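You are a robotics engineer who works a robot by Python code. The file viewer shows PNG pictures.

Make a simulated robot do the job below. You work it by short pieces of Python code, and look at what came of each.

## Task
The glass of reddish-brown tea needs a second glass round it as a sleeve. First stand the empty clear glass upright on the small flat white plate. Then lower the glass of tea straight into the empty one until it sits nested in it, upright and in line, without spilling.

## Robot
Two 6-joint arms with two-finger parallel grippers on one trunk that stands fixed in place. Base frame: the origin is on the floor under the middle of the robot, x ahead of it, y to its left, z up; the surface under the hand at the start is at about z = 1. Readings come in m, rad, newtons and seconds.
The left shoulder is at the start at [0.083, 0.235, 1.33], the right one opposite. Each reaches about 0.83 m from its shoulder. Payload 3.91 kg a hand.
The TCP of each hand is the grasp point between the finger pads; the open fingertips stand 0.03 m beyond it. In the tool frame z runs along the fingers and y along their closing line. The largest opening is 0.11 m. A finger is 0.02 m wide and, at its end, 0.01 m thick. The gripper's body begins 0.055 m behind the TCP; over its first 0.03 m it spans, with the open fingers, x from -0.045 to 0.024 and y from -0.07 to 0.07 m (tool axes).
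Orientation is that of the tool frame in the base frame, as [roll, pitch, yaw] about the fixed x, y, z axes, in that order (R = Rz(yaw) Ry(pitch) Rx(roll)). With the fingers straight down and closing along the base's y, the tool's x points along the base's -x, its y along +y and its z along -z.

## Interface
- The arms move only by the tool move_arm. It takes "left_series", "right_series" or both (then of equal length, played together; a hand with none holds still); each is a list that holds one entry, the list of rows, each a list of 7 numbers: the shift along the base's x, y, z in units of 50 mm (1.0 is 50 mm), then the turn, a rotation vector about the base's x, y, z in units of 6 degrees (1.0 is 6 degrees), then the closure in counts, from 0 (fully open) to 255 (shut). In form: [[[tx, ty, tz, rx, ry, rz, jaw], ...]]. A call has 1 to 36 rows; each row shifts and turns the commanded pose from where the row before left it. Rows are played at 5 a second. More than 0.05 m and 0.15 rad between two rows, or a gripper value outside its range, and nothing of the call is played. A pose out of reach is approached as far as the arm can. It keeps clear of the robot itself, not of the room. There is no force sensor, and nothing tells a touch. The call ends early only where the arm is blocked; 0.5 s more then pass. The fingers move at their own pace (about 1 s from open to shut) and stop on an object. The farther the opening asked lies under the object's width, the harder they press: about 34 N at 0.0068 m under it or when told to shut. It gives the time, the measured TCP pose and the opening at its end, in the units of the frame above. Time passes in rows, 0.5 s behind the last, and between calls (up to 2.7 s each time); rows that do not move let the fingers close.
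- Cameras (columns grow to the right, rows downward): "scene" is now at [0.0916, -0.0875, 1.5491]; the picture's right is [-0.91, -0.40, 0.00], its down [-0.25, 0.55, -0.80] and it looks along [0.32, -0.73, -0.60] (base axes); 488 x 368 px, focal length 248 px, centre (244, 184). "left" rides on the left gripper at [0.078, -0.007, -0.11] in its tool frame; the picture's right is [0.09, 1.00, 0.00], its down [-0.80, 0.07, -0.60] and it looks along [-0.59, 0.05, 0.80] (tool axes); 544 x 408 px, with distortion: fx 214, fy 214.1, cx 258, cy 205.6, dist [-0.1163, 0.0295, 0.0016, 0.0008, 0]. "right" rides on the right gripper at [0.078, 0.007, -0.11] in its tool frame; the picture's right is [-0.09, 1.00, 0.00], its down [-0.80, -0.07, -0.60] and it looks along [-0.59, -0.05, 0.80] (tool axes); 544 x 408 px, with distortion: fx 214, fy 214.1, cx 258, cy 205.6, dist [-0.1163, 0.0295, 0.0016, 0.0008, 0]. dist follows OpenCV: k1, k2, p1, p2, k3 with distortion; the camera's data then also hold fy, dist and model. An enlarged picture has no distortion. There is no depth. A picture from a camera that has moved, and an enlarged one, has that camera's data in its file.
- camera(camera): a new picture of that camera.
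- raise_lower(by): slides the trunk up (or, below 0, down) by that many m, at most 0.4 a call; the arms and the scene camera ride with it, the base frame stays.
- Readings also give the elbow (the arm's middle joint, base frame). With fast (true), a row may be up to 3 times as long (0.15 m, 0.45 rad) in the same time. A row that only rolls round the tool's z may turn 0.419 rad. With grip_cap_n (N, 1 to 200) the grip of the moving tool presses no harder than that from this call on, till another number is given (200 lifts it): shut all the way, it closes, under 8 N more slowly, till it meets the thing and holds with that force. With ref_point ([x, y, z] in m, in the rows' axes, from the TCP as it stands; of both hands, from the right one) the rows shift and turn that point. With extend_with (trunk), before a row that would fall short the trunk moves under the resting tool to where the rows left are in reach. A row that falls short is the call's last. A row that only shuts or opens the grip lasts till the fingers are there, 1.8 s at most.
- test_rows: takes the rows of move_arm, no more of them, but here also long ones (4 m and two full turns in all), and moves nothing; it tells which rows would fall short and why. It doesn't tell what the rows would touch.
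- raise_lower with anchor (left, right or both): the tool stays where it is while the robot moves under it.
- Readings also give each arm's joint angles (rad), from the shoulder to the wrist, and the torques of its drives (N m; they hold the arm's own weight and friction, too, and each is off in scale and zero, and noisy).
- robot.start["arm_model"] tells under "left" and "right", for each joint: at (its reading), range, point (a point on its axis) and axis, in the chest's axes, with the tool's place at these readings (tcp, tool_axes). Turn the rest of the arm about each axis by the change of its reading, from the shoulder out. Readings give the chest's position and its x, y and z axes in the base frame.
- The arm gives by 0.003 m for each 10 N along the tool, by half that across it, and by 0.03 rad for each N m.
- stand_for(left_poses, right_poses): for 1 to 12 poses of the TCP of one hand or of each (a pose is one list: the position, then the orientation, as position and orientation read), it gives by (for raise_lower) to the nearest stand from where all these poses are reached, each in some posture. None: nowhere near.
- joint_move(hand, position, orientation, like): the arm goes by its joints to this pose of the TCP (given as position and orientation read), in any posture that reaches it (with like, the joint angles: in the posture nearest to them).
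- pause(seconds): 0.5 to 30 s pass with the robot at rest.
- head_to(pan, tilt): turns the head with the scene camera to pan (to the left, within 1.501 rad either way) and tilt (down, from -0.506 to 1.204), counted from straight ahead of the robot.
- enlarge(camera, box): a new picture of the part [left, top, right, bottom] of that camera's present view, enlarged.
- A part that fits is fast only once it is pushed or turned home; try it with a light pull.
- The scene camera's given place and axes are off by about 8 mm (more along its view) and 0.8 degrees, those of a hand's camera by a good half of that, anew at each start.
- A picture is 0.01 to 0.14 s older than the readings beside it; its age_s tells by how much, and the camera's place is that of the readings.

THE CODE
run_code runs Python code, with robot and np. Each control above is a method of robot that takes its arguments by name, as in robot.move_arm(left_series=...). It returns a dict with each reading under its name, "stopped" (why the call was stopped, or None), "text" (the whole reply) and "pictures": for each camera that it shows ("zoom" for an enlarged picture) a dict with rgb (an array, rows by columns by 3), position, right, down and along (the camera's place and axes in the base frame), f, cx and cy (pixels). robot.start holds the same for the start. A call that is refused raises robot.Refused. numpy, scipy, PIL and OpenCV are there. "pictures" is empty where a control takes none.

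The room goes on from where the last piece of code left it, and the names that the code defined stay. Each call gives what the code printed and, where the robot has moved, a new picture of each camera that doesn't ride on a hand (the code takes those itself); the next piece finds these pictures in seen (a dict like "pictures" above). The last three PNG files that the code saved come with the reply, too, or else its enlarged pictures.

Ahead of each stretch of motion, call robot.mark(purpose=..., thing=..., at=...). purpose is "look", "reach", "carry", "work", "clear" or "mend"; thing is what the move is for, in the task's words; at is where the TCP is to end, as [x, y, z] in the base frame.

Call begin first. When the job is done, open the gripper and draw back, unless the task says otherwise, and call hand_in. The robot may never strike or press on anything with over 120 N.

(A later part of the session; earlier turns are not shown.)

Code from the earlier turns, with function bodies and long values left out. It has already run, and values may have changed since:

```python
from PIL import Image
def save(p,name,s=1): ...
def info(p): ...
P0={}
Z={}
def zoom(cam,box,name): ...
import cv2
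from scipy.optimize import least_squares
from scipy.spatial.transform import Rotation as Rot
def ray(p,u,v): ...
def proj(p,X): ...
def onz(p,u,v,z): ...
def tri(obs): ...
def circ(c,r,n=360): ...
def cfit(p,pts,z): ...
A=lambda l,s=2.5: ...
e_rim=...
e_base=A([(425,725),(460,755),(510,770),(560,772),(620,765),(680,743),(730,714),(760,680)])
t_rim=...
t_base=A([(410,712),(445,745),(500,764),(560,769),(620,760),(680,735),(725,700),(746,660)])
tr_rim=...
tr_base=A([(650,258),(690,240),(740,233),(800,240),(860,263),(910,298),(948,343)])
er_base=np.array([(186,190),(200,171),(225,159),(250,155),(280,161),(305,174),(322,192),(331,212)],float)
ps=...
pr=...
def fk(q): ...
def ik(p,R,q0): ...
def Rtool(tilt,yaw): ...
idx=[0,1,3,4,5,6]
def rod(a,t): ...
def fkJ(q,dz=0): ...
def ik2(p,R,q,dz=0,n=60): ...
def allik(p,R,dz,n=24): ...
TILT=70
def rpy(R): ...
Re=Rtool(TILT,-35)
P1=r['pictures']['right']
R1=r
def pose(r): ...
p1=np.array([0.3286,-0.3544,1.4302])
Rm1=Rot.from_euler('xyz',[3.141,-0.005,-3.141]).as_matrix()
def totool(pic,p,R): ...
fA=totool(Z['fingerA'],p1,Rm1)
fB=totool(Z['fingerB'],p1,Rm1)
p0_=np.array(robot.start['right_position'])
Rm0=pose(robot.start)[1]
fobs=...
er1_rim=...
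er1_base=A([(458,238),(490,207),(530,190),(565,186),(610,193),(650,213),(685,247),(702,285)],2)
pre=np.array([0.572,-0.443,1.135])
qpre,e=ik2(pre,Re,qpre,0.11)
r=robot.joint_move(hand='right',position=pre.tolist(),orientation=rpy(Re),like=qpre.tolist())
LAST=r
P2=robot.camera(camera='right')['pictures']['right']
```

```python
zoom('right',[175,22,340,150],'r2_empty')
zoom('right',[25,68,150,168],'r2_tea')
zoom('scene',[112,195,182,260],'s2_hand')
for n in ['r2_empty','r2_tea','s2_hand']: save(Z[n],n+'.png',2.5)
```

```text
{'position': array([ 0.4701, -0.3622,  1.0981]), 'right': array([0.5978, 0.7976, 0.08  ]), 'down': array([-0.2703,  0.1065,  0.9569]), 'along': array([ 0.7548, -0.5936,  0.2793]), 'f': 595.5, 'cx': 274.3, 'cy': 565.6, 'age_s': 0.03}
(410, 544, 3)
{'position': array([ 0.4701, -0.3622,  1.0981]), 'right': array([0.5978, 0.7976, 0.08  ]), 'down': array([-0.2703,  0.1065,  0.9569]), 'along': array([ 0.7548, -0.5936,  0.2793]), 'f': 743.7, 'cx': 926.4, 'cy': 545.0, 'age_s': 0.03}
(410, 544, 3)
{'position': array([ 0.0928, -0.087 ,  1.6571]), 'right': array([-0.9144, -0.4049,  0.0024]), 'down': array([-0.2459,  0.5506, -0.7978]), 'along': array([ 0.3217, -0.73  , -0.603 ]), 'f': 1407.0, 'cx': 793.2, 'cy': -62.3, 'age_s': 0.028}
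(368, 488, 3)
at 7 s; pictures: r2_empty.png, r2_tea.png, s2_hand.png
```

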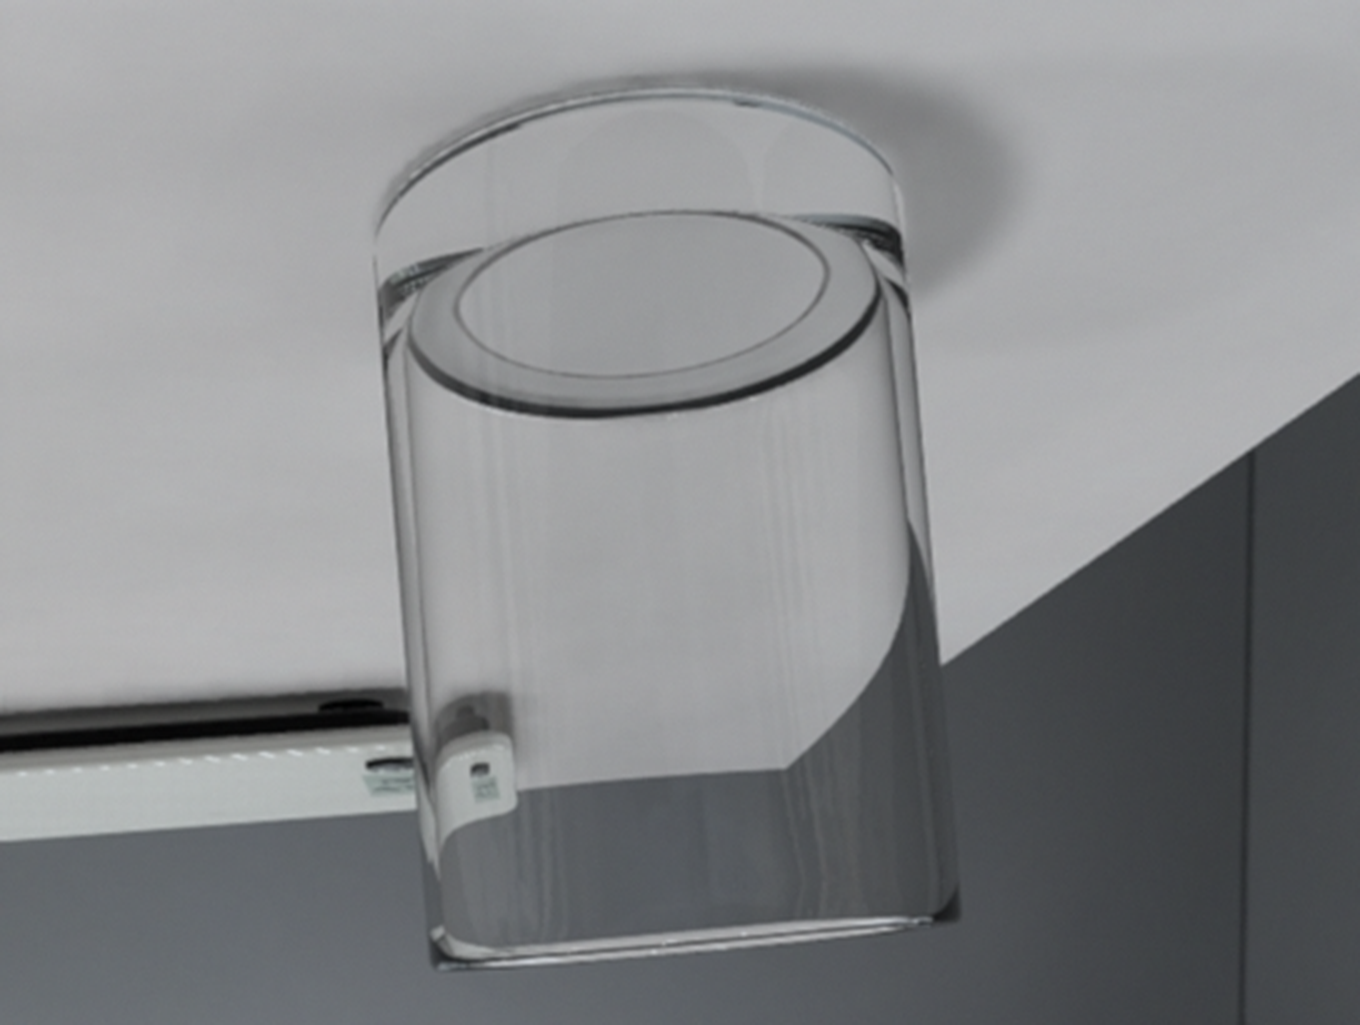

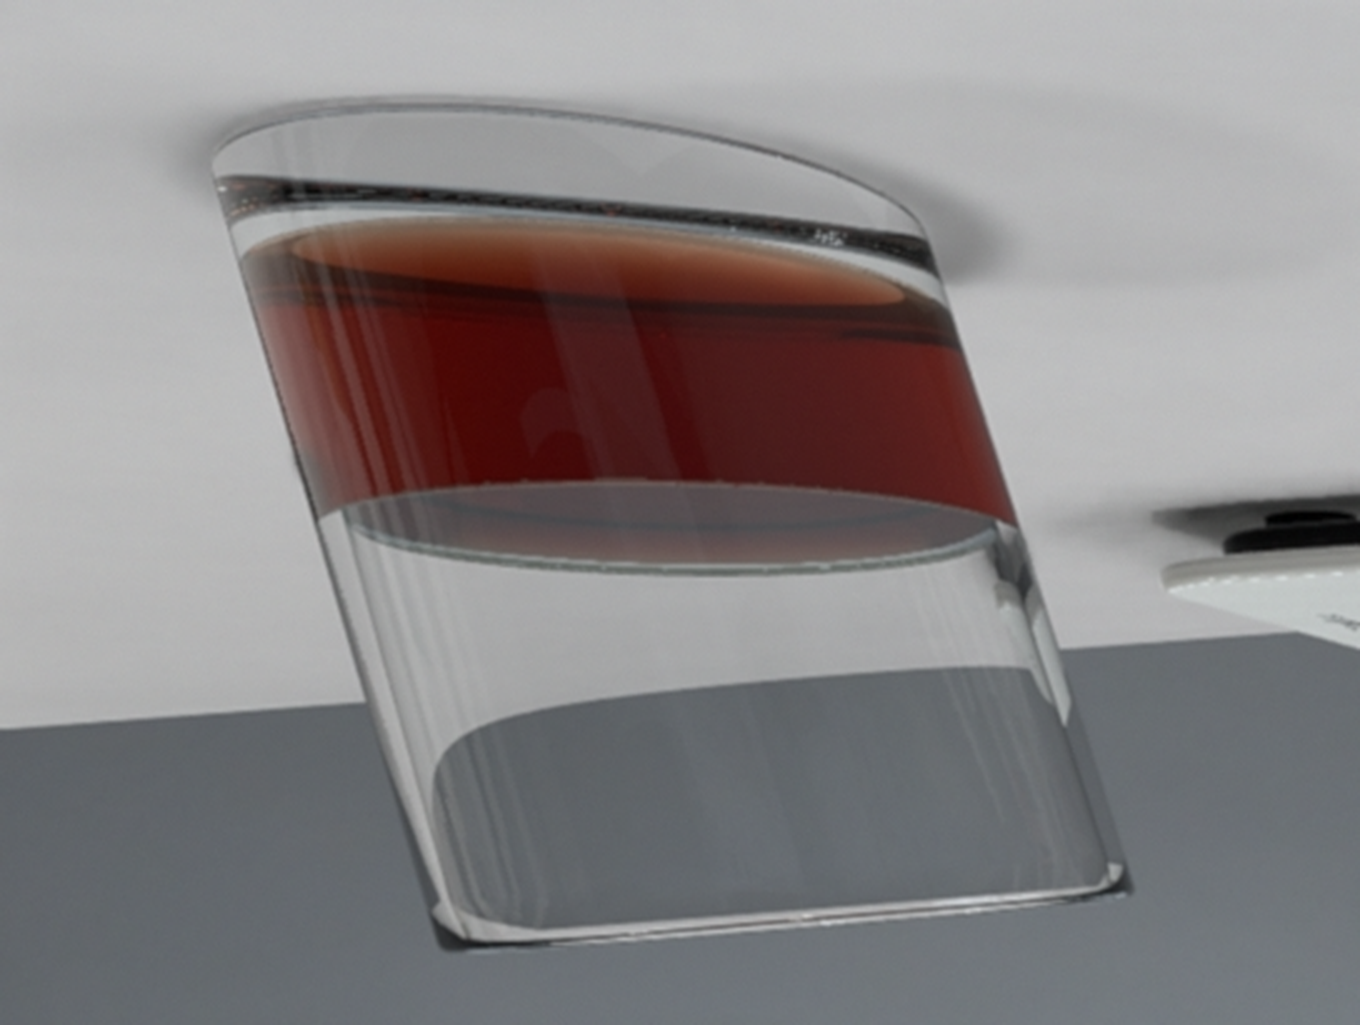

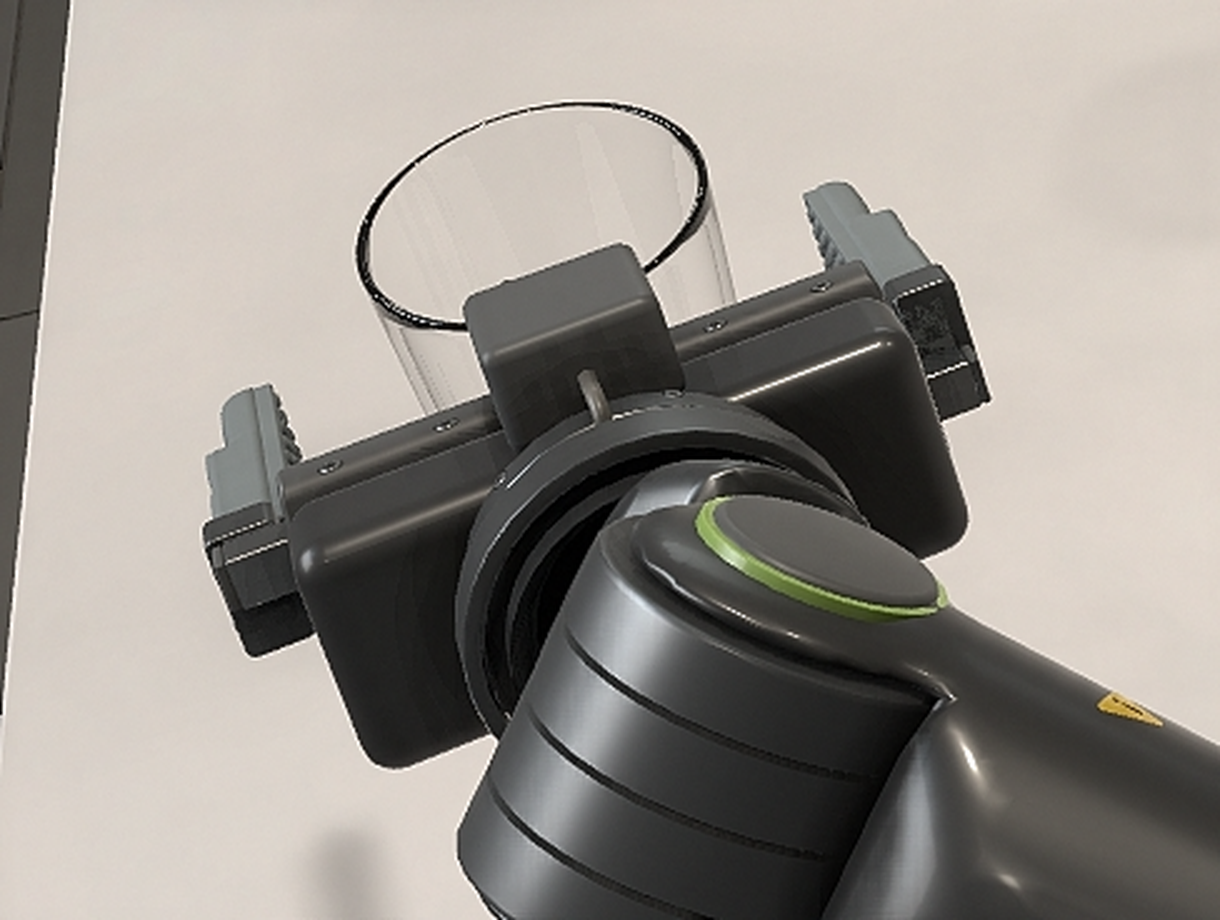

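```python
def adj(p,d):
    B=np.c_[p['right'],p['down'],p['along']]; o=dict(p); o['position']=p['position']+B@d[:3]
    B=B@Rot.from_rotvec(d[3:6]).as_matrix(); o['right'],o['down'],o['along']=B.T; return o
def rays(p,pts):
    pts=np.atleast_2d(pts); d=np.outer((pts[:,0]-p['cx'])/p['f'],p['right'])+np.outer((pts[:,1]-p['cy'])/p['f'],p['down'])+p['along']
    return d/np.linalg.norm(d,axis=1)[:,None]
def res_curve(p,pts,X):
    U=proj(p,X); pts=np.atleast_2d(pts)
    a=U[:-1];b=U[1:];ab=b-a
    t=np.clip(((pts[:,None]-a)*ab).sum(2)/(ab*ab).sum(1),0,1); D=pts[:,None]-(a+t[...,None]*ab)
    n=np.linalg.norm(D,axis=2); k=n.argmin(1); i=np.arange(len(pts))
    return n[i,k]*np.sign(ab[k,0]*D[i,k,1]-ab[k,1]*D[i,k,0])
def res_sil(p,pts,c,z0,r0,sl,axis=None):
    d=rays(p,pts); o=p['position']-np.array([c[0],c[1],z0])
    if axis is not None: d=d@axis; o=o@axis
    t=-(d[:,:2]@o[:2])/(d[:,:2]**2).sum(1)
    tt=t[:,None]+np.linspace(-0.01,0.01,21); X=o+tt[...,None]*d[:,None]
    return (np.linalg.norm(X[...,:2],axis=2)-(r0+sl*X[...,2])).min(1)/t*p['f']
OBS=[] # (view, pic, kind, obj, pts)
def ob(view,pic,kind,obj,pts): OBS.append((view,Z[pic],kind,obj,np.array(pts,float),pic))
ob('s0','s_empty','rim','E',e_rim);ob('s0','s_empty','base','E',e_base);ob('s0','s_tea','rim','T',t_rim);ob('s0','s_tea','base','T',t_base)
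ob('r0','r_tea','rim','T',tr_rim);ob('r0','r_tea','base','T',tr_base);ob('r0','r_empty','base','E',er_base)
ob('s0','s_plate','plate','P',ps);ob('r0','r_plate','plate','P',pr)
ob('r1','r1_empty','rim','E',er1_rim);ob('r1','r1_empty','base','E',er1_base)
ob('r2','r2_empty','base','E',A([(400,180),(450,138),(520,105),(600,87),(670,82),(750,88),(820,112),(875,148)]))
ob('r2','r2_empty','sil','E',A([(378,290),(390,440),(402,600),(415,760),(430,950),(904,215),(912,330),(927,500),(941,660),(960,900)]))
ob('r2','r2_empty','rim','E',A([(432,968),(961,920),(560,966),(700,953),(840,937)]))
ob('r2','r2_tea','base','T',A([(240,128),(310,104),(420,97),(550,105),(680,127),(790,156),(880,188)]))
ob('r2','r2_tea','sil','T',A([(216,185),(240,270),(282,400),(316,520),(366,700),(432,920),(930,245),(962,350),(1020,530),(1062,650),(1128,870)]))
ob('r2','r2_tea','rim','T',A([(441,950),(1135,893),(600,945),(800,929),(1000,909)]))
ob('s2','s2_hand','rim','E',A([(356,255),(372,205),(420,154),(490,118),(580,100),(650,109),(695,140),(709,185),(690,235),(650,272),(460,331),(410,325),(370,298)]))
ob('s2','s2_plate','plate','P',[(77,205),(87,160),(115,122),(160,94),(210,81),(250,79),(300,88),(340,104),(370,125),(85,245),(110,280),(150,309),(195,327)])
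ob('s1','s1_tea','rim','T',[(194,160),(205,134),(235,112),(280,103),(320,109),(345,129),(351,150),(335,177),(300,192),(255,197),(215,188)])
ob('s1','s1_empty','rim','E',[(200,172),(212,140),(245,112),(285,96),(325,92),(215,202),(255,212),(300,204),(345,184),(375,157)])
FING=[(fA,(0.01,-0.055,0.03),(481/2,332/2)),(fA,(-0.01,-0.055,0.03),(566/2,586/2)),(fB,(0.01,0.055,0.03),(328/2,251/2)),(fB,(-0.01,0.055,0.03),(286/2,516/2))]
PAR={'hc':(np.zeros(6),np.r_[[0.004]*3,[0.007]*3]),'sc':(np.zeros(6),np.r_[[0.008]*3,[0.012]*3]),
 'zt':([1.0],[1]),'h':([0.09],[1]),'rt':([0.039],[1]),'rb':([0.034],[1]),'rbb':([0.034],[1]),'E':([0.657,-0.503],[1,1]),'T':([0.556,-0.697],[1,1]),'P':([0.28,-0.625,1.02,0.1],[1]*4),'fin':([0,0,0],[0.0005,0.001,0.001])}
def solve(verbose=True):
    for v in set(o[0] for o in OBS):
        if 'v'+v not in PAR: PAR['v'+v]=(np.zeros(6),np.r_[[0.0008]*3,[0.002]*3])
    keys=list(PAR); x0=np.concatenate([np.array(PAR[k][0],float) for k in keys]); sg=np.concatenate([np.array(PAR[k][1],float) for k in keys])
    def un(x):
        D={};i=0
        for k in keys: n=len(PAR[k][0]);D[k]=x[i:i+n];i+=n
        return D
    def f(x,det=False):
        D=un(x);out=[];zt,h,rt,rb,rbb=[D[k][0] for k in ['zt','h','rt','rb','rbb']]
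        for v,p,kind,obj,pts,nm in OBS:
            q=adj(adj(p,D['v'+v]),D['hc' if v[0]=='r' else 'sc']); c=D[obj]; z0=c[2] if len(c)==3 else zt
            if kind=='rim': r=res_curve(q,pts,circ([c[0],c[1],z0+h],rt,120))
            elif kind=='base': r=res_curve(q,pts,circ([c[0],c[1],z0],rbb,120))
            elif kind=='plate': r=res_curve(q,pts,circ(c[:3],c[3],120))
            elif kind=='sil': r=res_sil(q,pts,c,z0,rb,(rt-rb)/h)
            out.append(r/1.0)
            if det: print(nm,kind,r.round(1))
        for p,X,uv in FING:
            X=np.array(X)+D['fin']*[np.sign(X[0]),np.sign(X[1]),1]
            r=proj(adj(p,D['hc']),X)[0]-uv; out.append(r/4)
            if det: print('fing',r.round(1))
        out.append((x-x0)/sg); return np.concatenate(out)
    s=least_squares(f,x0,x_scale=np.minimum(sg,0.005),loss='soft_l1',f_scale=2); D=un(s.x)
    sd=un(np.sqrt(np.diag(np.linalg.inv(s.jac.T@s.jac))))
    if verbose: f(s.x,True)
    for k in keys: print(k,D[k],'+-',sd[k] if k[0]!='v' else '')
    return D
D=solve()
```

```text
s_empty rim [-1.5 -1.2  0.   0.1  0.3  0.2 -0.4 -0.5 -0.7 -0.3 -0.2  1.   1.2 -0.5]
s_empty base [ 1.6  0.1 -0.5 -0.6  0.3  0.1  0.4 -1.4]
s_tea rim [-0.7 -0.2  0.2  0.1 -0.2  0.1 -0.9 -0.1  0.9  0.3 -0.7  0.8  1.6  0.5]
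s_tea base [ 0.5 -0.4 -0.8 -0.5 -0.5 -1.  -0.4  1.3]
r_tea rim [-0.8 -1.2  0.6  0.8 -0.2 -0.6 -1.5 -1.1 -1.  -0.8  0.5 -0.1  0.3]
r_tea base [ 2.8  0.7  0.1  0.1 -0.  -0.5 -0.8]
r_empty base [-0.2 -0.1 -0.   1.2  0.2 -0.3 -0.6  1.6]
s_plate plate [-0.2 -1.2 -1.5 -0.5  0.4 -0.3 -1.   0.5  0.8  1.   1.5  0.9 -0.7 -1.2 -1.3]
r_plate plate [-0.8  0.6  0.4  0.5  0.9  0.3 -0.7 -1.5 -0.4  0.2 -0.3  0.6  1.3  1.   0.2 -0.   0.7  0.1 -1.3 -0.8]
r1_empty rim [-0.7 -0.3  0.8  0.7  0.4  0.2 -0.5  0.3  1.  -0.  -0.3 -0.3  0.2 -0.2  0.5 -0.4]
r1_empty base [ 0.2 -0.6 -0.2 -0.  -0.1 -0.8 -1.  -0.1]
r2_empty base [ 0.5  0.7  1.2  0.6  0.1 -0.3 -2.1 -1.4]
r2_empty sil [-0.1 -0.3 -0.3 -0.6 -0.9  0.6  0.   0.1  0.2 -0.4]
r2_empty rim [ 0.1  0.2  1.3  0.9 -0.1]
r2_tea base [-0.8  1.3  1.5  1.1 -0.3 -1.3  0.1]
r2_tea sil [ 0.4  0.4 -0.5 -0.4 -0.2 -0.8  0.1 -0.3 -0.2  0.8 -0.3]
r2_tea rim [ 0.2  0.5  1.3  1.2 -0. ]
s2_hand rim [-0.3 -0.3  0.6  0.6  0.7  0.7  0.1  0.3  0.8 -0.1  0.1  1.6  1. ]
s2_plate plate [ 0.  -0.7 -0.3 -0.2 -0.4  0.2 -0.2  0.4  0.4  1.5  0.6 -0.7 -0.9]
s1_tea rim [ 0.7 -0.   1.7  1.1  0.7 -1.2  1.2  3.5  0.8 -0.1  0.9]
s1_empty rim [-1.3 -0.6  0.2  0.5  0.1  1.9  0.7 -1.9 -1.5  0.4]
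fing [-0.1 -1.5]
fing [-0.1  0.2]
fing [-0.   0.1]
fing [-0.5  0.8]
hc [-0.0044 -0.0032  0.0025 -0.0009 -0.0068  0.0044] +- [0.0005 0.0007 0.0013 0.0022 0.0022 0.0016]
sc [ 0.0083 -0.0009  0.0014  0.0054 -0.0148  0.0028] +- [0.0028 0.0021 0.0025 0.0024 0.0033 0.0023]
zt [0.999] +- [0.0013]
h [0.0916] +- [0.0004]
rt [0.0399] +- [0.0002]
rb [0.0349] +- [0.0002]
rbb [0.0341] +- [0.0002]
E [ 0.6591 -0.5085] +- [0.0012 0.001 ]
T [ 0.5586 -0.7058] +- [0.0011 0.0014]
P [ 0.2773 -0.6277  1.0215  0.0991] +- [0.0013 0.0018 0.0023 0.0006]
fin [-0.0003  0.0002 -0.0002] +- [0.0003 0.0006 0.0009]
vr0 [ 0.0001 -0.0003  0.0004 -0.0015  0.0001  0.0001] +- 
vr2 [ 0.      0.0001  0.      0.0013 -0.0002 -0.0002] +- 
vs0 [ 0.0002  0.0001 -0.0004 -0.      0.0001  0.0005] +- 
vs2 [-0.0001 -0.      0.0003 -0.     -0.0003  0.0007] +- 
vr1 [-0.0001  0.0002 -0.0003 -0.     -0.0001  0.0002] +- 
vs1 [-0.     -0.0001  0.0002  0.0002 -0.0001 -0.0012] +-
at 7 s; pictures: none, as the robot has not moved
```

```python
sc=adj(P0['scene'],D['sc']); hc=adj(P0['right'],D['hc'])
im=cv2.resize(P0['scene']['rgb'][60:140,160:250],None,fx=10,fy=10,interpolation=cv2.INTER_CUBIC).copy()
def px(X): return ((proj(sc,X)-[160,60])*10).astype(int)
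cv2.circle(im,tuple(px(hc['position'])[0]),5,(255,0,0),-1)
B=np.c_[hc['right'],hc['down'],hc['along']]
import itertools
cs=np.array([hc['position']+B@np.array(c) for c in itertools.product([-.0125,.0125],[-.0125,.0125],[-0.025,0])])
U=px(cs)
for i in range(8):
    for j in range(i):
        if bin(i^j).count('1')==1: cv2.line(im,tuple(U[i]),tuple(U[j]),(0,255,0),1)
Image.fromarray(im).save('camhouse.png')
ct=(cs-p0_)@Rm0
print('housing z relative to TCP at tilt 70',(ct@Re.T)[:,2])
```

```text
housing z relative to TCP at tilt 70 [-0.0597 -0.0526 -0.0358 -0.0287 -0.0574 -0.0503 -0.0335 -0.0265]
at 7 s; pictures: camhouse.png
```

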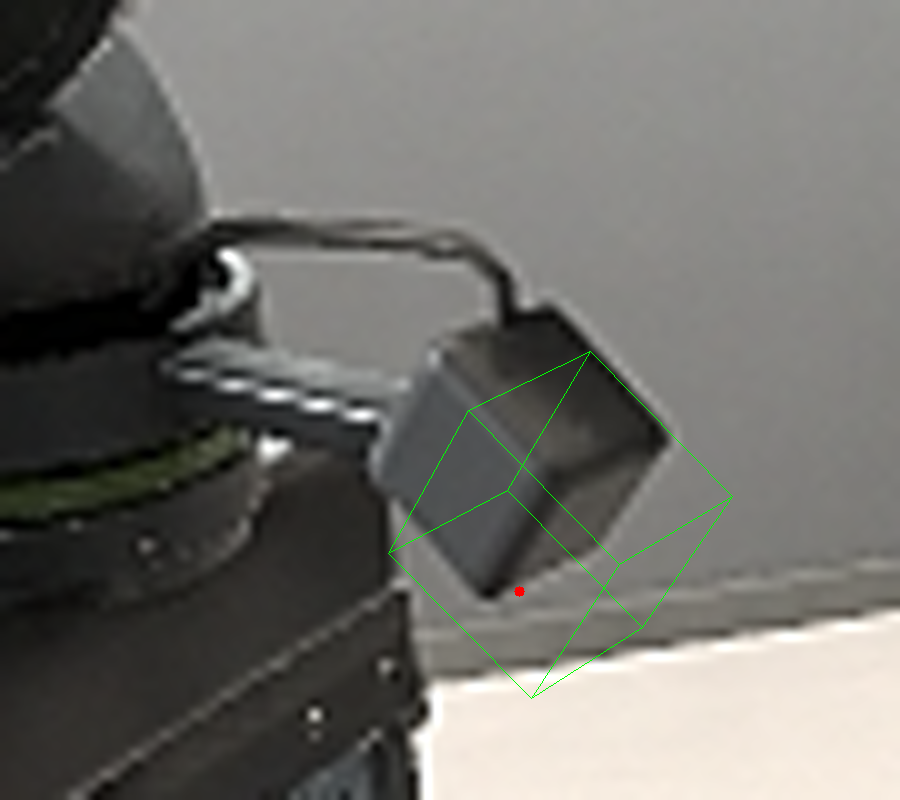

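```python
from scipy.interpolate import CubicSpline, PchipInterpolator
CMD=[pre.copy(),-35.0]   # commanded position, yaw (tilt fixed)
JAW=0
def mkrows(way,n,jaw=None,ease=True):
    # way: list of (x,y,z,yaw) after the current one
    W=np.array([[*CMD[0],CMD[1]]]+[list(w) for w in way],float)
    s=np.r_[0,np.cumsum(np.linalg.norm(np.diff(W*[1,1,1,0.002],axis=0),axis=1))]; s/=s[-1]
    f=PchipInterpolator(s,W)
    u=np.linspace(0,1,n+1); u=(1-np.cos(np.pi*u))/2 if ease else u
    Q=f(u); d=np.diff(Q,axis=0)
    j=np.full(n,JAW) if jaw is None else np.broadcast_to(jaw,(n,))
    return [[*(d[i,:3]/0.05),0.0,0.0,d[i,3]/6,float(j[i])] for i in range(n)],Q
def show(r):
    p,R=pose(r); print('t',r['time_s'],'stop',r['stopped'],'pos',p,'err mm',((p-CMD[0])*1000).round(1),'rot err',Rot.from_matrix(R@Rtool(TILT,CMD[1]).T).as_rotvec().round(4),'w',r['right_grip_width'])
    print(' q',r['right_joint angles'],'tau',r['right_joint torques'],'chest',r['chest position'])
def play(rows,Q=None,**kw):
    global LAST,JAW
    rows=[[float(x) for x in r] for r in rows]
    r=robot.move_arm(right_series=[rows],**kw); LAST=r; JAW=rows[-1][6]
    a=np.array(rows); CMD[0]=CMD[0]+a[:,:3].sum(0)*0.05; CMD[1]+=a[:,5].sum()*6
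    show(r); return r
def test(rows): print(robot.test_rows(right_series=[[[float(x) for x in r] for r in rows]])['text'])
G=np.array([*D['E'],1.0775])-0.008*Re[:,2]; print(G)
robot.mark(purpose='reach',thing='empty clear glass',at=G.tolist())
rows,Q=mkrows([(*G,-35)],8); test(rows)
r=play(rows)
P3=robot.camera(camera='right')['pictures']['right']; save(P3,'right3.png',2)
zoom('right',[130,0,400,205],'r3_empty'); save(Z['r3_empty'],'r3_empty.png',2.5)
zoom('scene',[108,188,178,240],'s3_hand'); save(Z['s3_hand'],'s3_hand.png',2.5)
```

```text
[ 0.653  -0.5042  1.0802]
every row is in reach
t 8.8 stop None pos [ 0.6538 -0.5041  1.0798] err mm [ 0.8  0.1 -0.4] rot err [-0.0014  0.0031 -0.0008] w 0.1102
 q [0.325, 0.45, 0.0, 1.288, -0.476, -0.691, 1.002] tau [12.43, 7.2, -0.93, 6.03, -0.43, 0.35, -0.03] chest [0.003, -0.0016, 1.4374]
{'position': array([ 0.5495, -0.4241,  1.0439]), 'right': array([0.5962, 0.799 , 0.0787]), 'down': array([-0.2703,  0.1074,  0.9568]), 'along': array([ 0.756 , -0.5917,  0.28  ]), 'f': 376.8, 'cx': 258.6, 'cy': 410.5, 'age_s': 0.042}
(410, 544, 3)
{'position': array([ 0.0933, -0.0874,  1.6571]), 'right': array([-0.9144, -0.4048,  0.0026]), 'down': array([-0.2461,  0.5508, -0.7975]), 'along': array([ 0.3214, -0.7299, -0.6033]), 'f': 1732.5, 'cx': 948.1, 'cy': -25.1, 'age_s': 0.04}
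(368, 488, 3)
at 9 s; pictures: scene, right3.png, r3_empty.png, s3_hand.png
```

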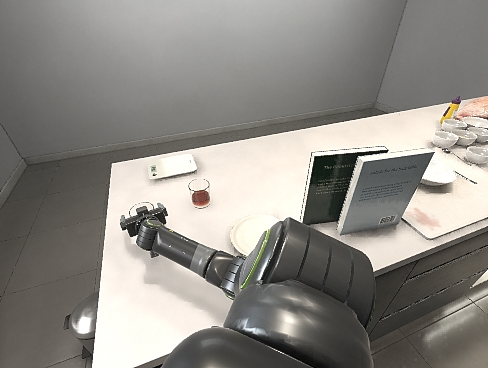

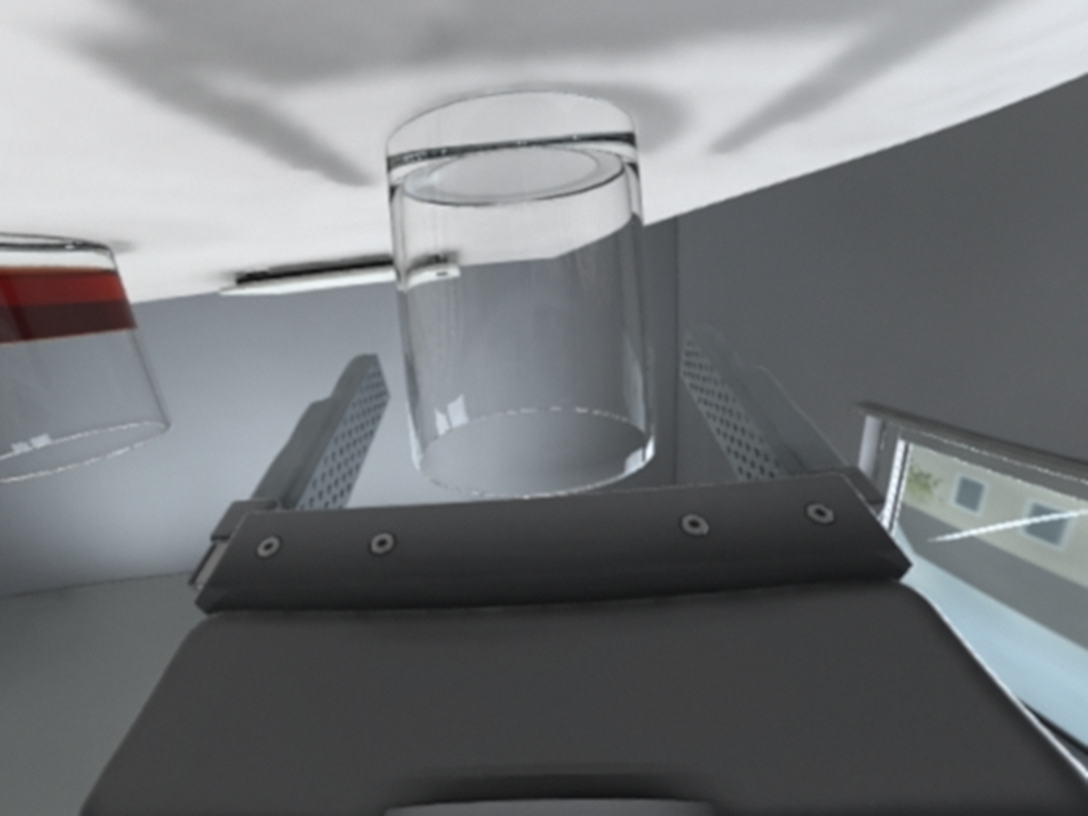

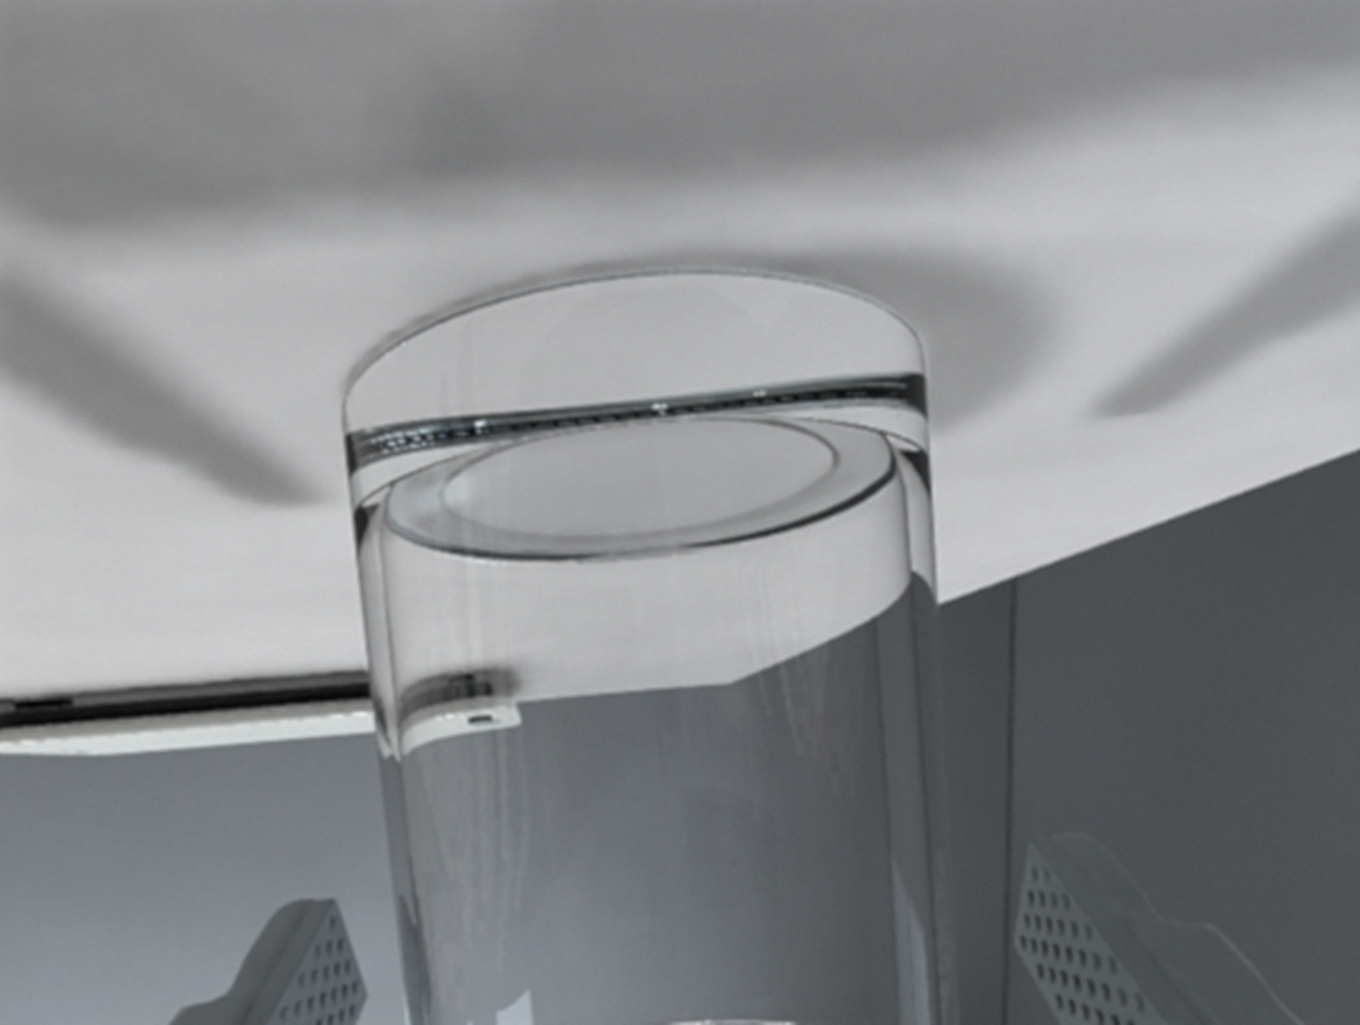

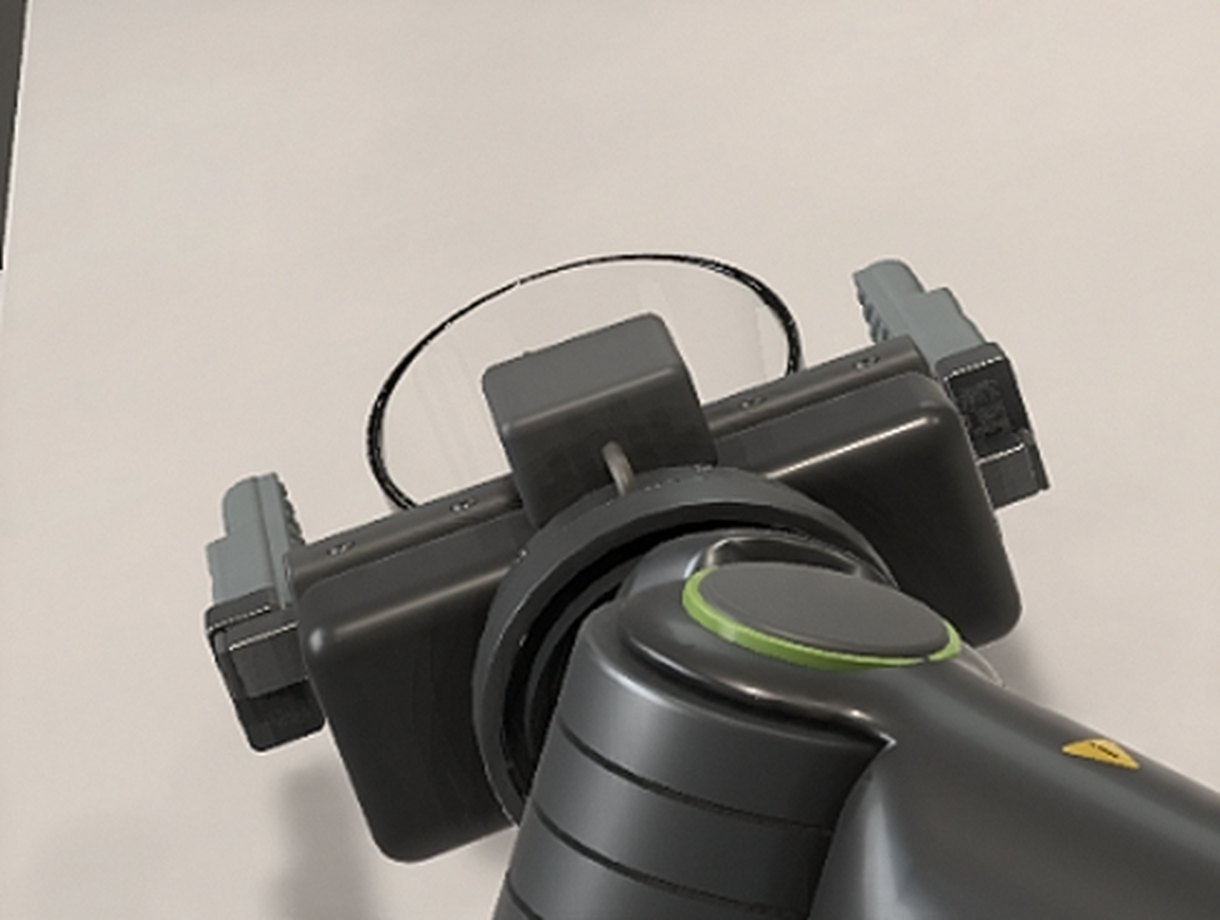

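```python
zoom('right',[170,135,360,265],'r3_top'); 
def overlay(name,curves,out,s=2.5,cam='hc',view=None):
    p=Z[name]; 
    if view: p=adj(p,D['v'+view])
    p=adj(p,D[cam]); im=cv2.resize(p['rgb'],None,fx=s,fy=s,interpolation=cv2.INTER_CUBIC).copy()
    for X in curves:
        for u,v in proj(p,X)*s:
            if abs(u)<5000 and abs(v)<5000: cv2.circle(im,(int(u),int(v)),1,(0,255,0),-1)
    Image.fromarray(im).save(out)
def gl(c,z0=None):
    z0=D['zt'][0] if z0 is None else z0
    return [circ([c[0],c[1],z0],D['rbb'][0],60),circ([c[0],c[1],z0+D['h'][0]],D['rt'][0],60)]
overlay('r3_top',gl(D['E']),'o1.png'); overlay('r3_empty',gl(D['E']),'o2.png')
```

```text
{'position': array([ 0.5495, -0.4241,  1.0439]), 'right': array([0.5962, 0.799 , 0.0787]), 'down': array([-0.2703,  0.1074,  0.9568]), 'along': array([ 0.756 , -0.5917,  0.28  ]), 'f': 590.6, 'cx': 251.3, 'cy': 221.6, 'age_s': 0.042}
(410, 544, 3)
at 9 s; pictures: r3_top.png, o1.png, o2.png
```

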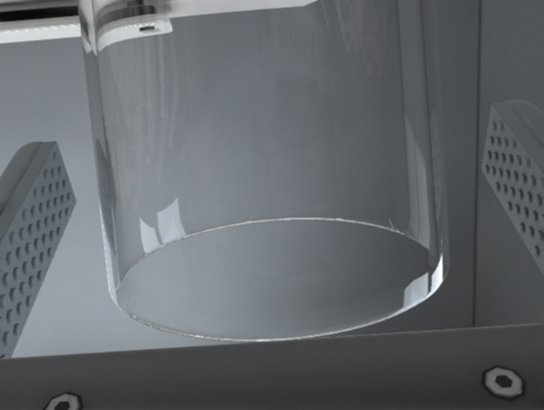

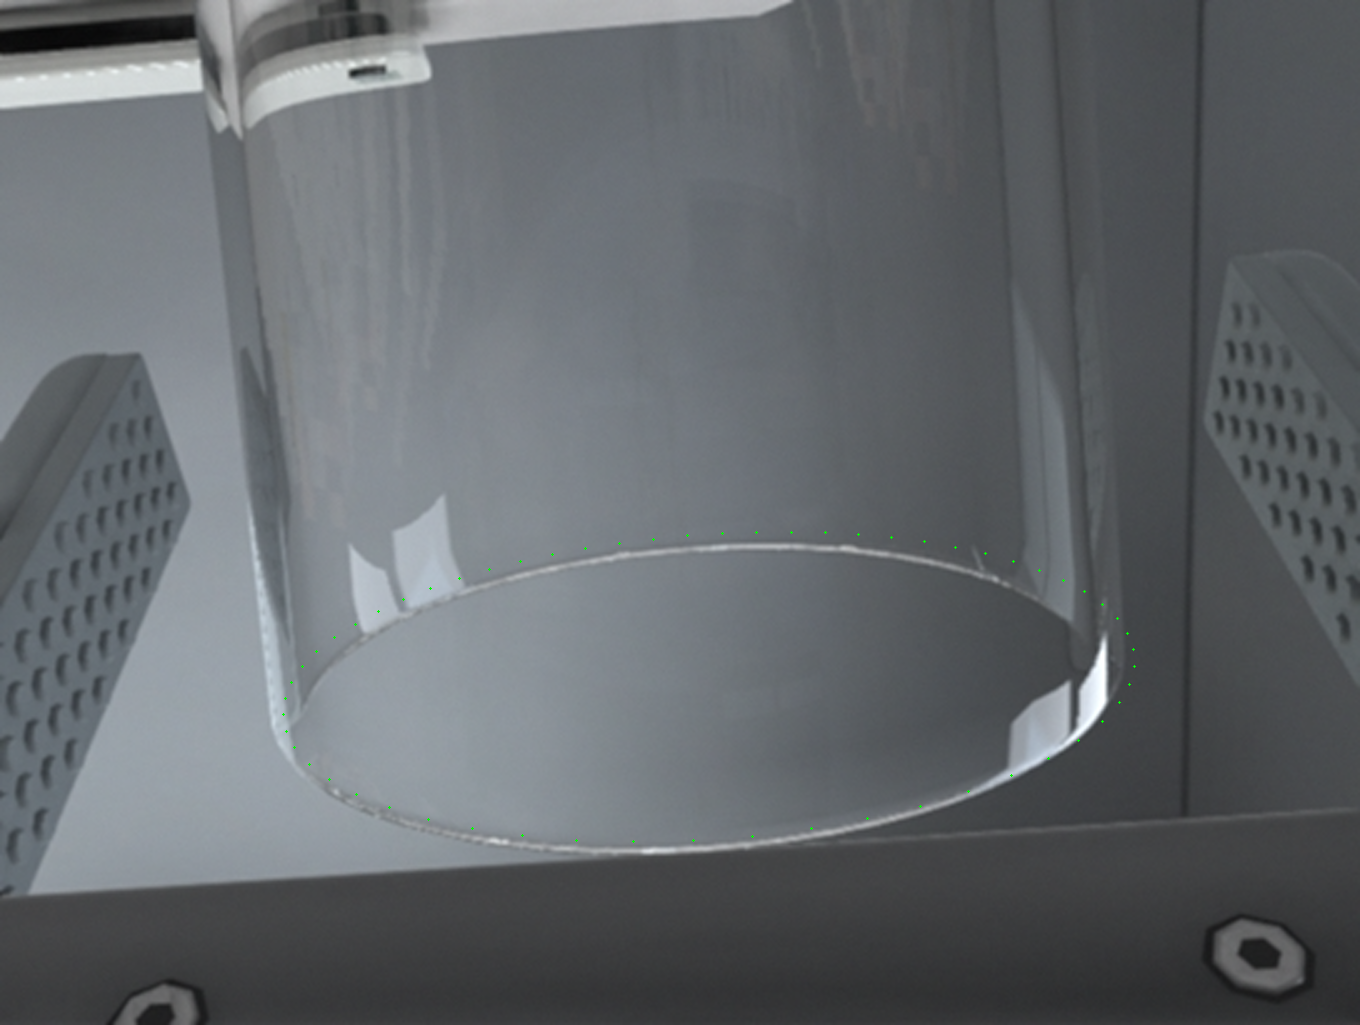

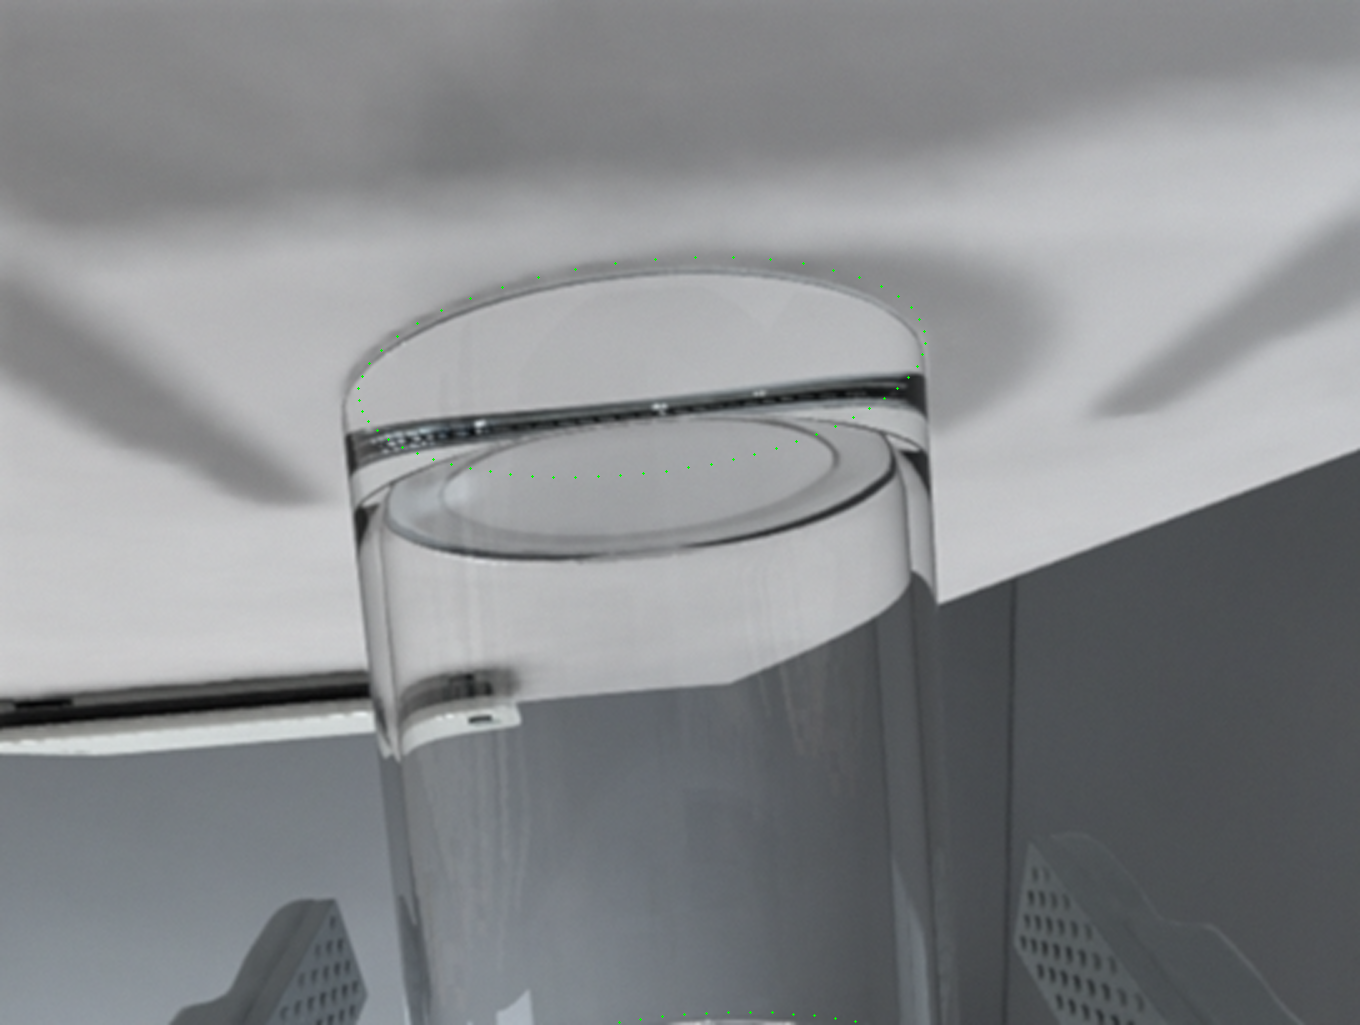

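```python
ob('r3','r3_empty','base','E',A([(365,362),(420,324),(500,294),(600,273),(690,267),(780,272),(850,288),(900,314)]))
ob('r3','r3_empty','sil','E',A([(344,440),(355,540),(368,680),(381,790),(403,1000),(927,380),(932,480),(938,600)]))
ob('r3','r3_top','sil','E',A([(201,80),(220,250),(248,510),(270,715),(1124,640)]))
ob('r3','r3_top','rim','E',A([(300,770),(350,806),(430,832),(540,850),(650,855),(760,847),(880,825),(990,788),(1070,745),(1110,703)]))
ob('s3','s3_hand','rim','E',A([(366,445),(380,390),(430,332),(520,281),(620,254),(700,256),(760,281),(795,322),(802,360),(385,495)]))
D=solve(False)
robot.mark(purpose='reach',thing='empty clear glass',at=CMD[0].tolist())
r=play([[0,0,0,0,0,0,255]],grip_cap_n=20)
zoom('right',[130,30,400,262],'r4_empty'); overlay('r4_empty',gl(D['E']),'o1.png')
```

```text
hc [-0.0042 -0.0034  0.0027 -0.0019 -0.0078  0.0048] +- [0.0005 0.0007 0.0011 0.0022 0.0021 0.0014]
sc [ 0.0076 -0.001   0.002   0.0054 -0.0139  0.0037] +- [0.0027 0.0021 0.0022 0.0023 0.0031 0.0022]
zt [0.9996] +- [0.0009]
h [0.0915] +- [0.0003]
rt [0.0398] +- [0.0001]
rb [0.035] +- [0.0002]
rbb [0.0341] +- [0.0002]
E [ 0.6588 -0.5089] +- [0.001  0.0008]
T [ 0.5581 -0.7058] +- [0.001 0.001]
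P [ 0.2772 -0.6273  1.0221  0.0989] +- [0.0012 0.0017 0.0021 0.0006]
fin [-0.0003  0.0002 -0.0001] +- [0.0003 0.0005 0.0009]
vr0 [ 0.     -0.0003  0.0005 -0.0012  0.      0.0004] +- 
vr2 [-0.0003  0.0005  0.      0.0013 -0.0005 -0.0008] +- 
vs0 [ 0.0002  0.0001 -0.0004  0.      0.0002  0.0005] +- 
vs2 [-0.0001  0.      0.0003 -0.0001 -0.0002  0.0007] +- 
vr1 [-0.0001  0.0002 -0.0003  0.0004 -0.0002  0.0003] +- 
vs1 [ 0.     -0.0001  0.0001  0.0002 -0.0001 -0.0013] +- 
vs3 [-0.0001 -0.      0.      0.     -0.0002  0.0001] +- 
vr3 [ 0.0005 -0.0003 -0.     -0.0008  0.0004  0.0003] +- 
t 10.9 stop None pos [ 0.6539 -0.5045  1.0795] err mm [ 0.9 -0.3 -0.7] rot err [ 0.0031 -0.0001  0.0024] w 0.0793
 q [0.325, 0.45, 0.0, 1.286, -0.475, -0.689, 1.005] tau [12.86, 6.94, -0.88, 5.74, -0.49, 0.51, 0.01] chest [0.003, -0.0018, 1.4374]
{'position': array([ 0.551 , -0.4238,  1.0431]), 'right': array([0.5959, 0.7983, 0.0875]), 'down': array([-0.2751,  0.1005,  0.9562]), 'along': array([ 0.7545, -0.5939,  0.2795]), 'f': 341.8, 'cx': 259.7, 'cy': 314.6, 'age_s': 0.03}
(410, 544, 3)
at 11 s; pictures: scene, r4_empty.png, o1.png
```

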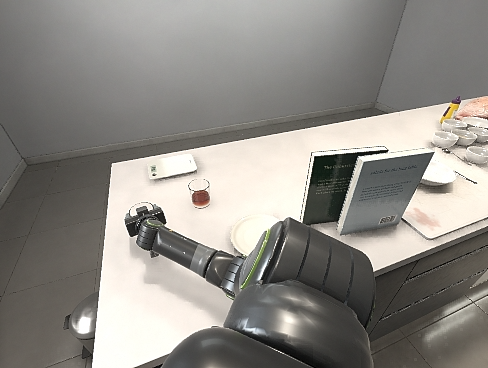

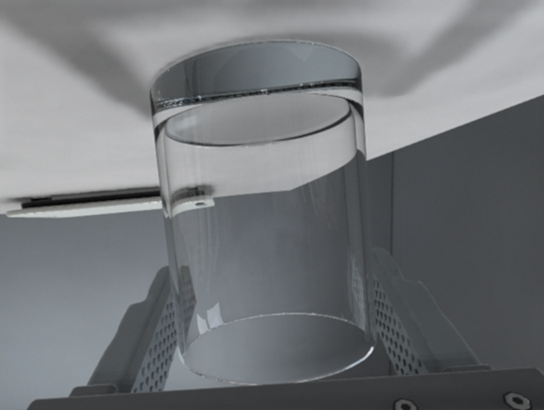

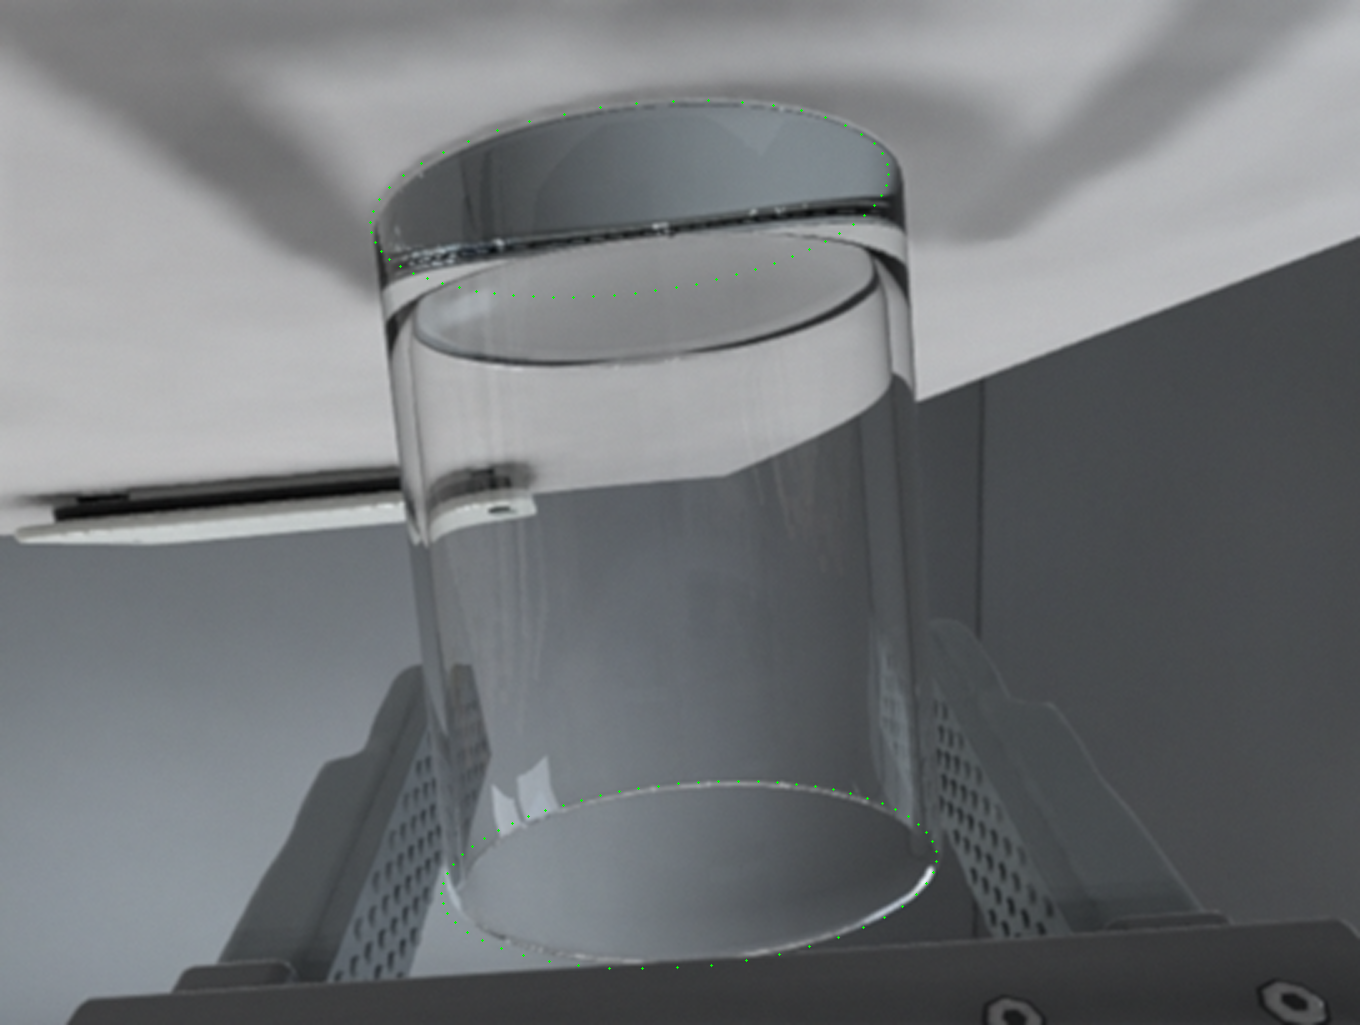

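```python
YP=-78; Rp=Rtool(TILT,YP)
PLc=D['P'][:2]
H=np.array([*PLc,1.0775+0.017])-0.008*Rp[:,2]; print(H)
way=[(G[0]-0.008,G[1]-0.002,G[2]+0.028,-36),(G[0]-0.06,G[1]-0.018,G[2]+0.052,-42),(H[0]+0.06,H[1]+0.018,G[2]+0.052,-72),(H[0]+0.008,H[1]+0.002,G[2]+0.04,-77),(*H,YP)]
rows,Q=mkrows(way,20); test(rows)
def chk(Q,every=2):
    q=np.array(LAST['right_joint angles'])
    for i,w in enumerate(Q):
        q,e=ik2(w[:3],Rtool(TILT,w[3]),q,0.109)
        if i%every==0 or i==len(Q)-1: print(w.round(3),q[idx].round(2),round(e,4),'el',fkJ(q,0.109)[2][3].round(2))
chk(Q)
```

```text
[ 0.2757 -0.62    1.0972]
every row is in reach
[  0.653  -0.504   1.08  -35.   ] [ 0.33  0.45  1.27 -0.48 -0.68  1.01] 0.0 el [ 0.22 -0.38  1.15]
[  0.651  -0.505   1.092 -35.248] [ 0.33  0.46  1.31 -0.45 -0.72  0.98] 0.0 el [ 0.22 -0.38  1.15]
[  0.637  -0.508   1.116 -36.906] [ 0.3   0.49  1.42 -0.41 -0.82  0.95] 0.0 el [ 0.21 -0.39  1.15]
[  0.591  -0.523   1.132 -42.228] [ 0.21  0.54  1.6  -0.41 -0.98  1.01] 0.0 el [ 0.17 -0.41  1.15]
[  0.535  -0.54    1.132 -48.936] [ 0.09  0.58  1.73 -0.45 -1.11  1.11] 0.0 el [ 0.13 -0.43  1.15]
[  0.47   -0.56    1.132 -56.75 ] [-0.04  0.64  1.86 -0.47 -1.26  1.23] 0.0 el [ 0.09 -0.45  1.16]
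[  0.404  -0.581   1.132 -64.471] [-0.18  0.72  1.95 -0.47 -1.39  1.38] 0.0 el [ 0.04 -0.47  1.18]
[  0.346  -0.599   1.132 -70.936] [-0.31  0.81  2.02 -0.44 -1.5   1.53] 0.0 el [ 0.   -0.49  1.21]
[  0.296  -0.614   1.126 -75.716] [-0.44  0.88  2.05 -0.41 -1.54  1.67] 0.0 el [-0.03 -0.5   1.23]
[  0.278  -0.619   1.11  -77.636] [-0.47  0.85  2.02 -0.45 -1.52  1.71] 0.0 el [-0.04 -0.49  1.23]
[  0.276  -0.62    1.097 -78.   ] [-0.47  0.82  1.98 -0.48 -1.49  1.71] 0.0 el [-0.04 -0.48  1.22]
at 11 s; pictures: scene
```

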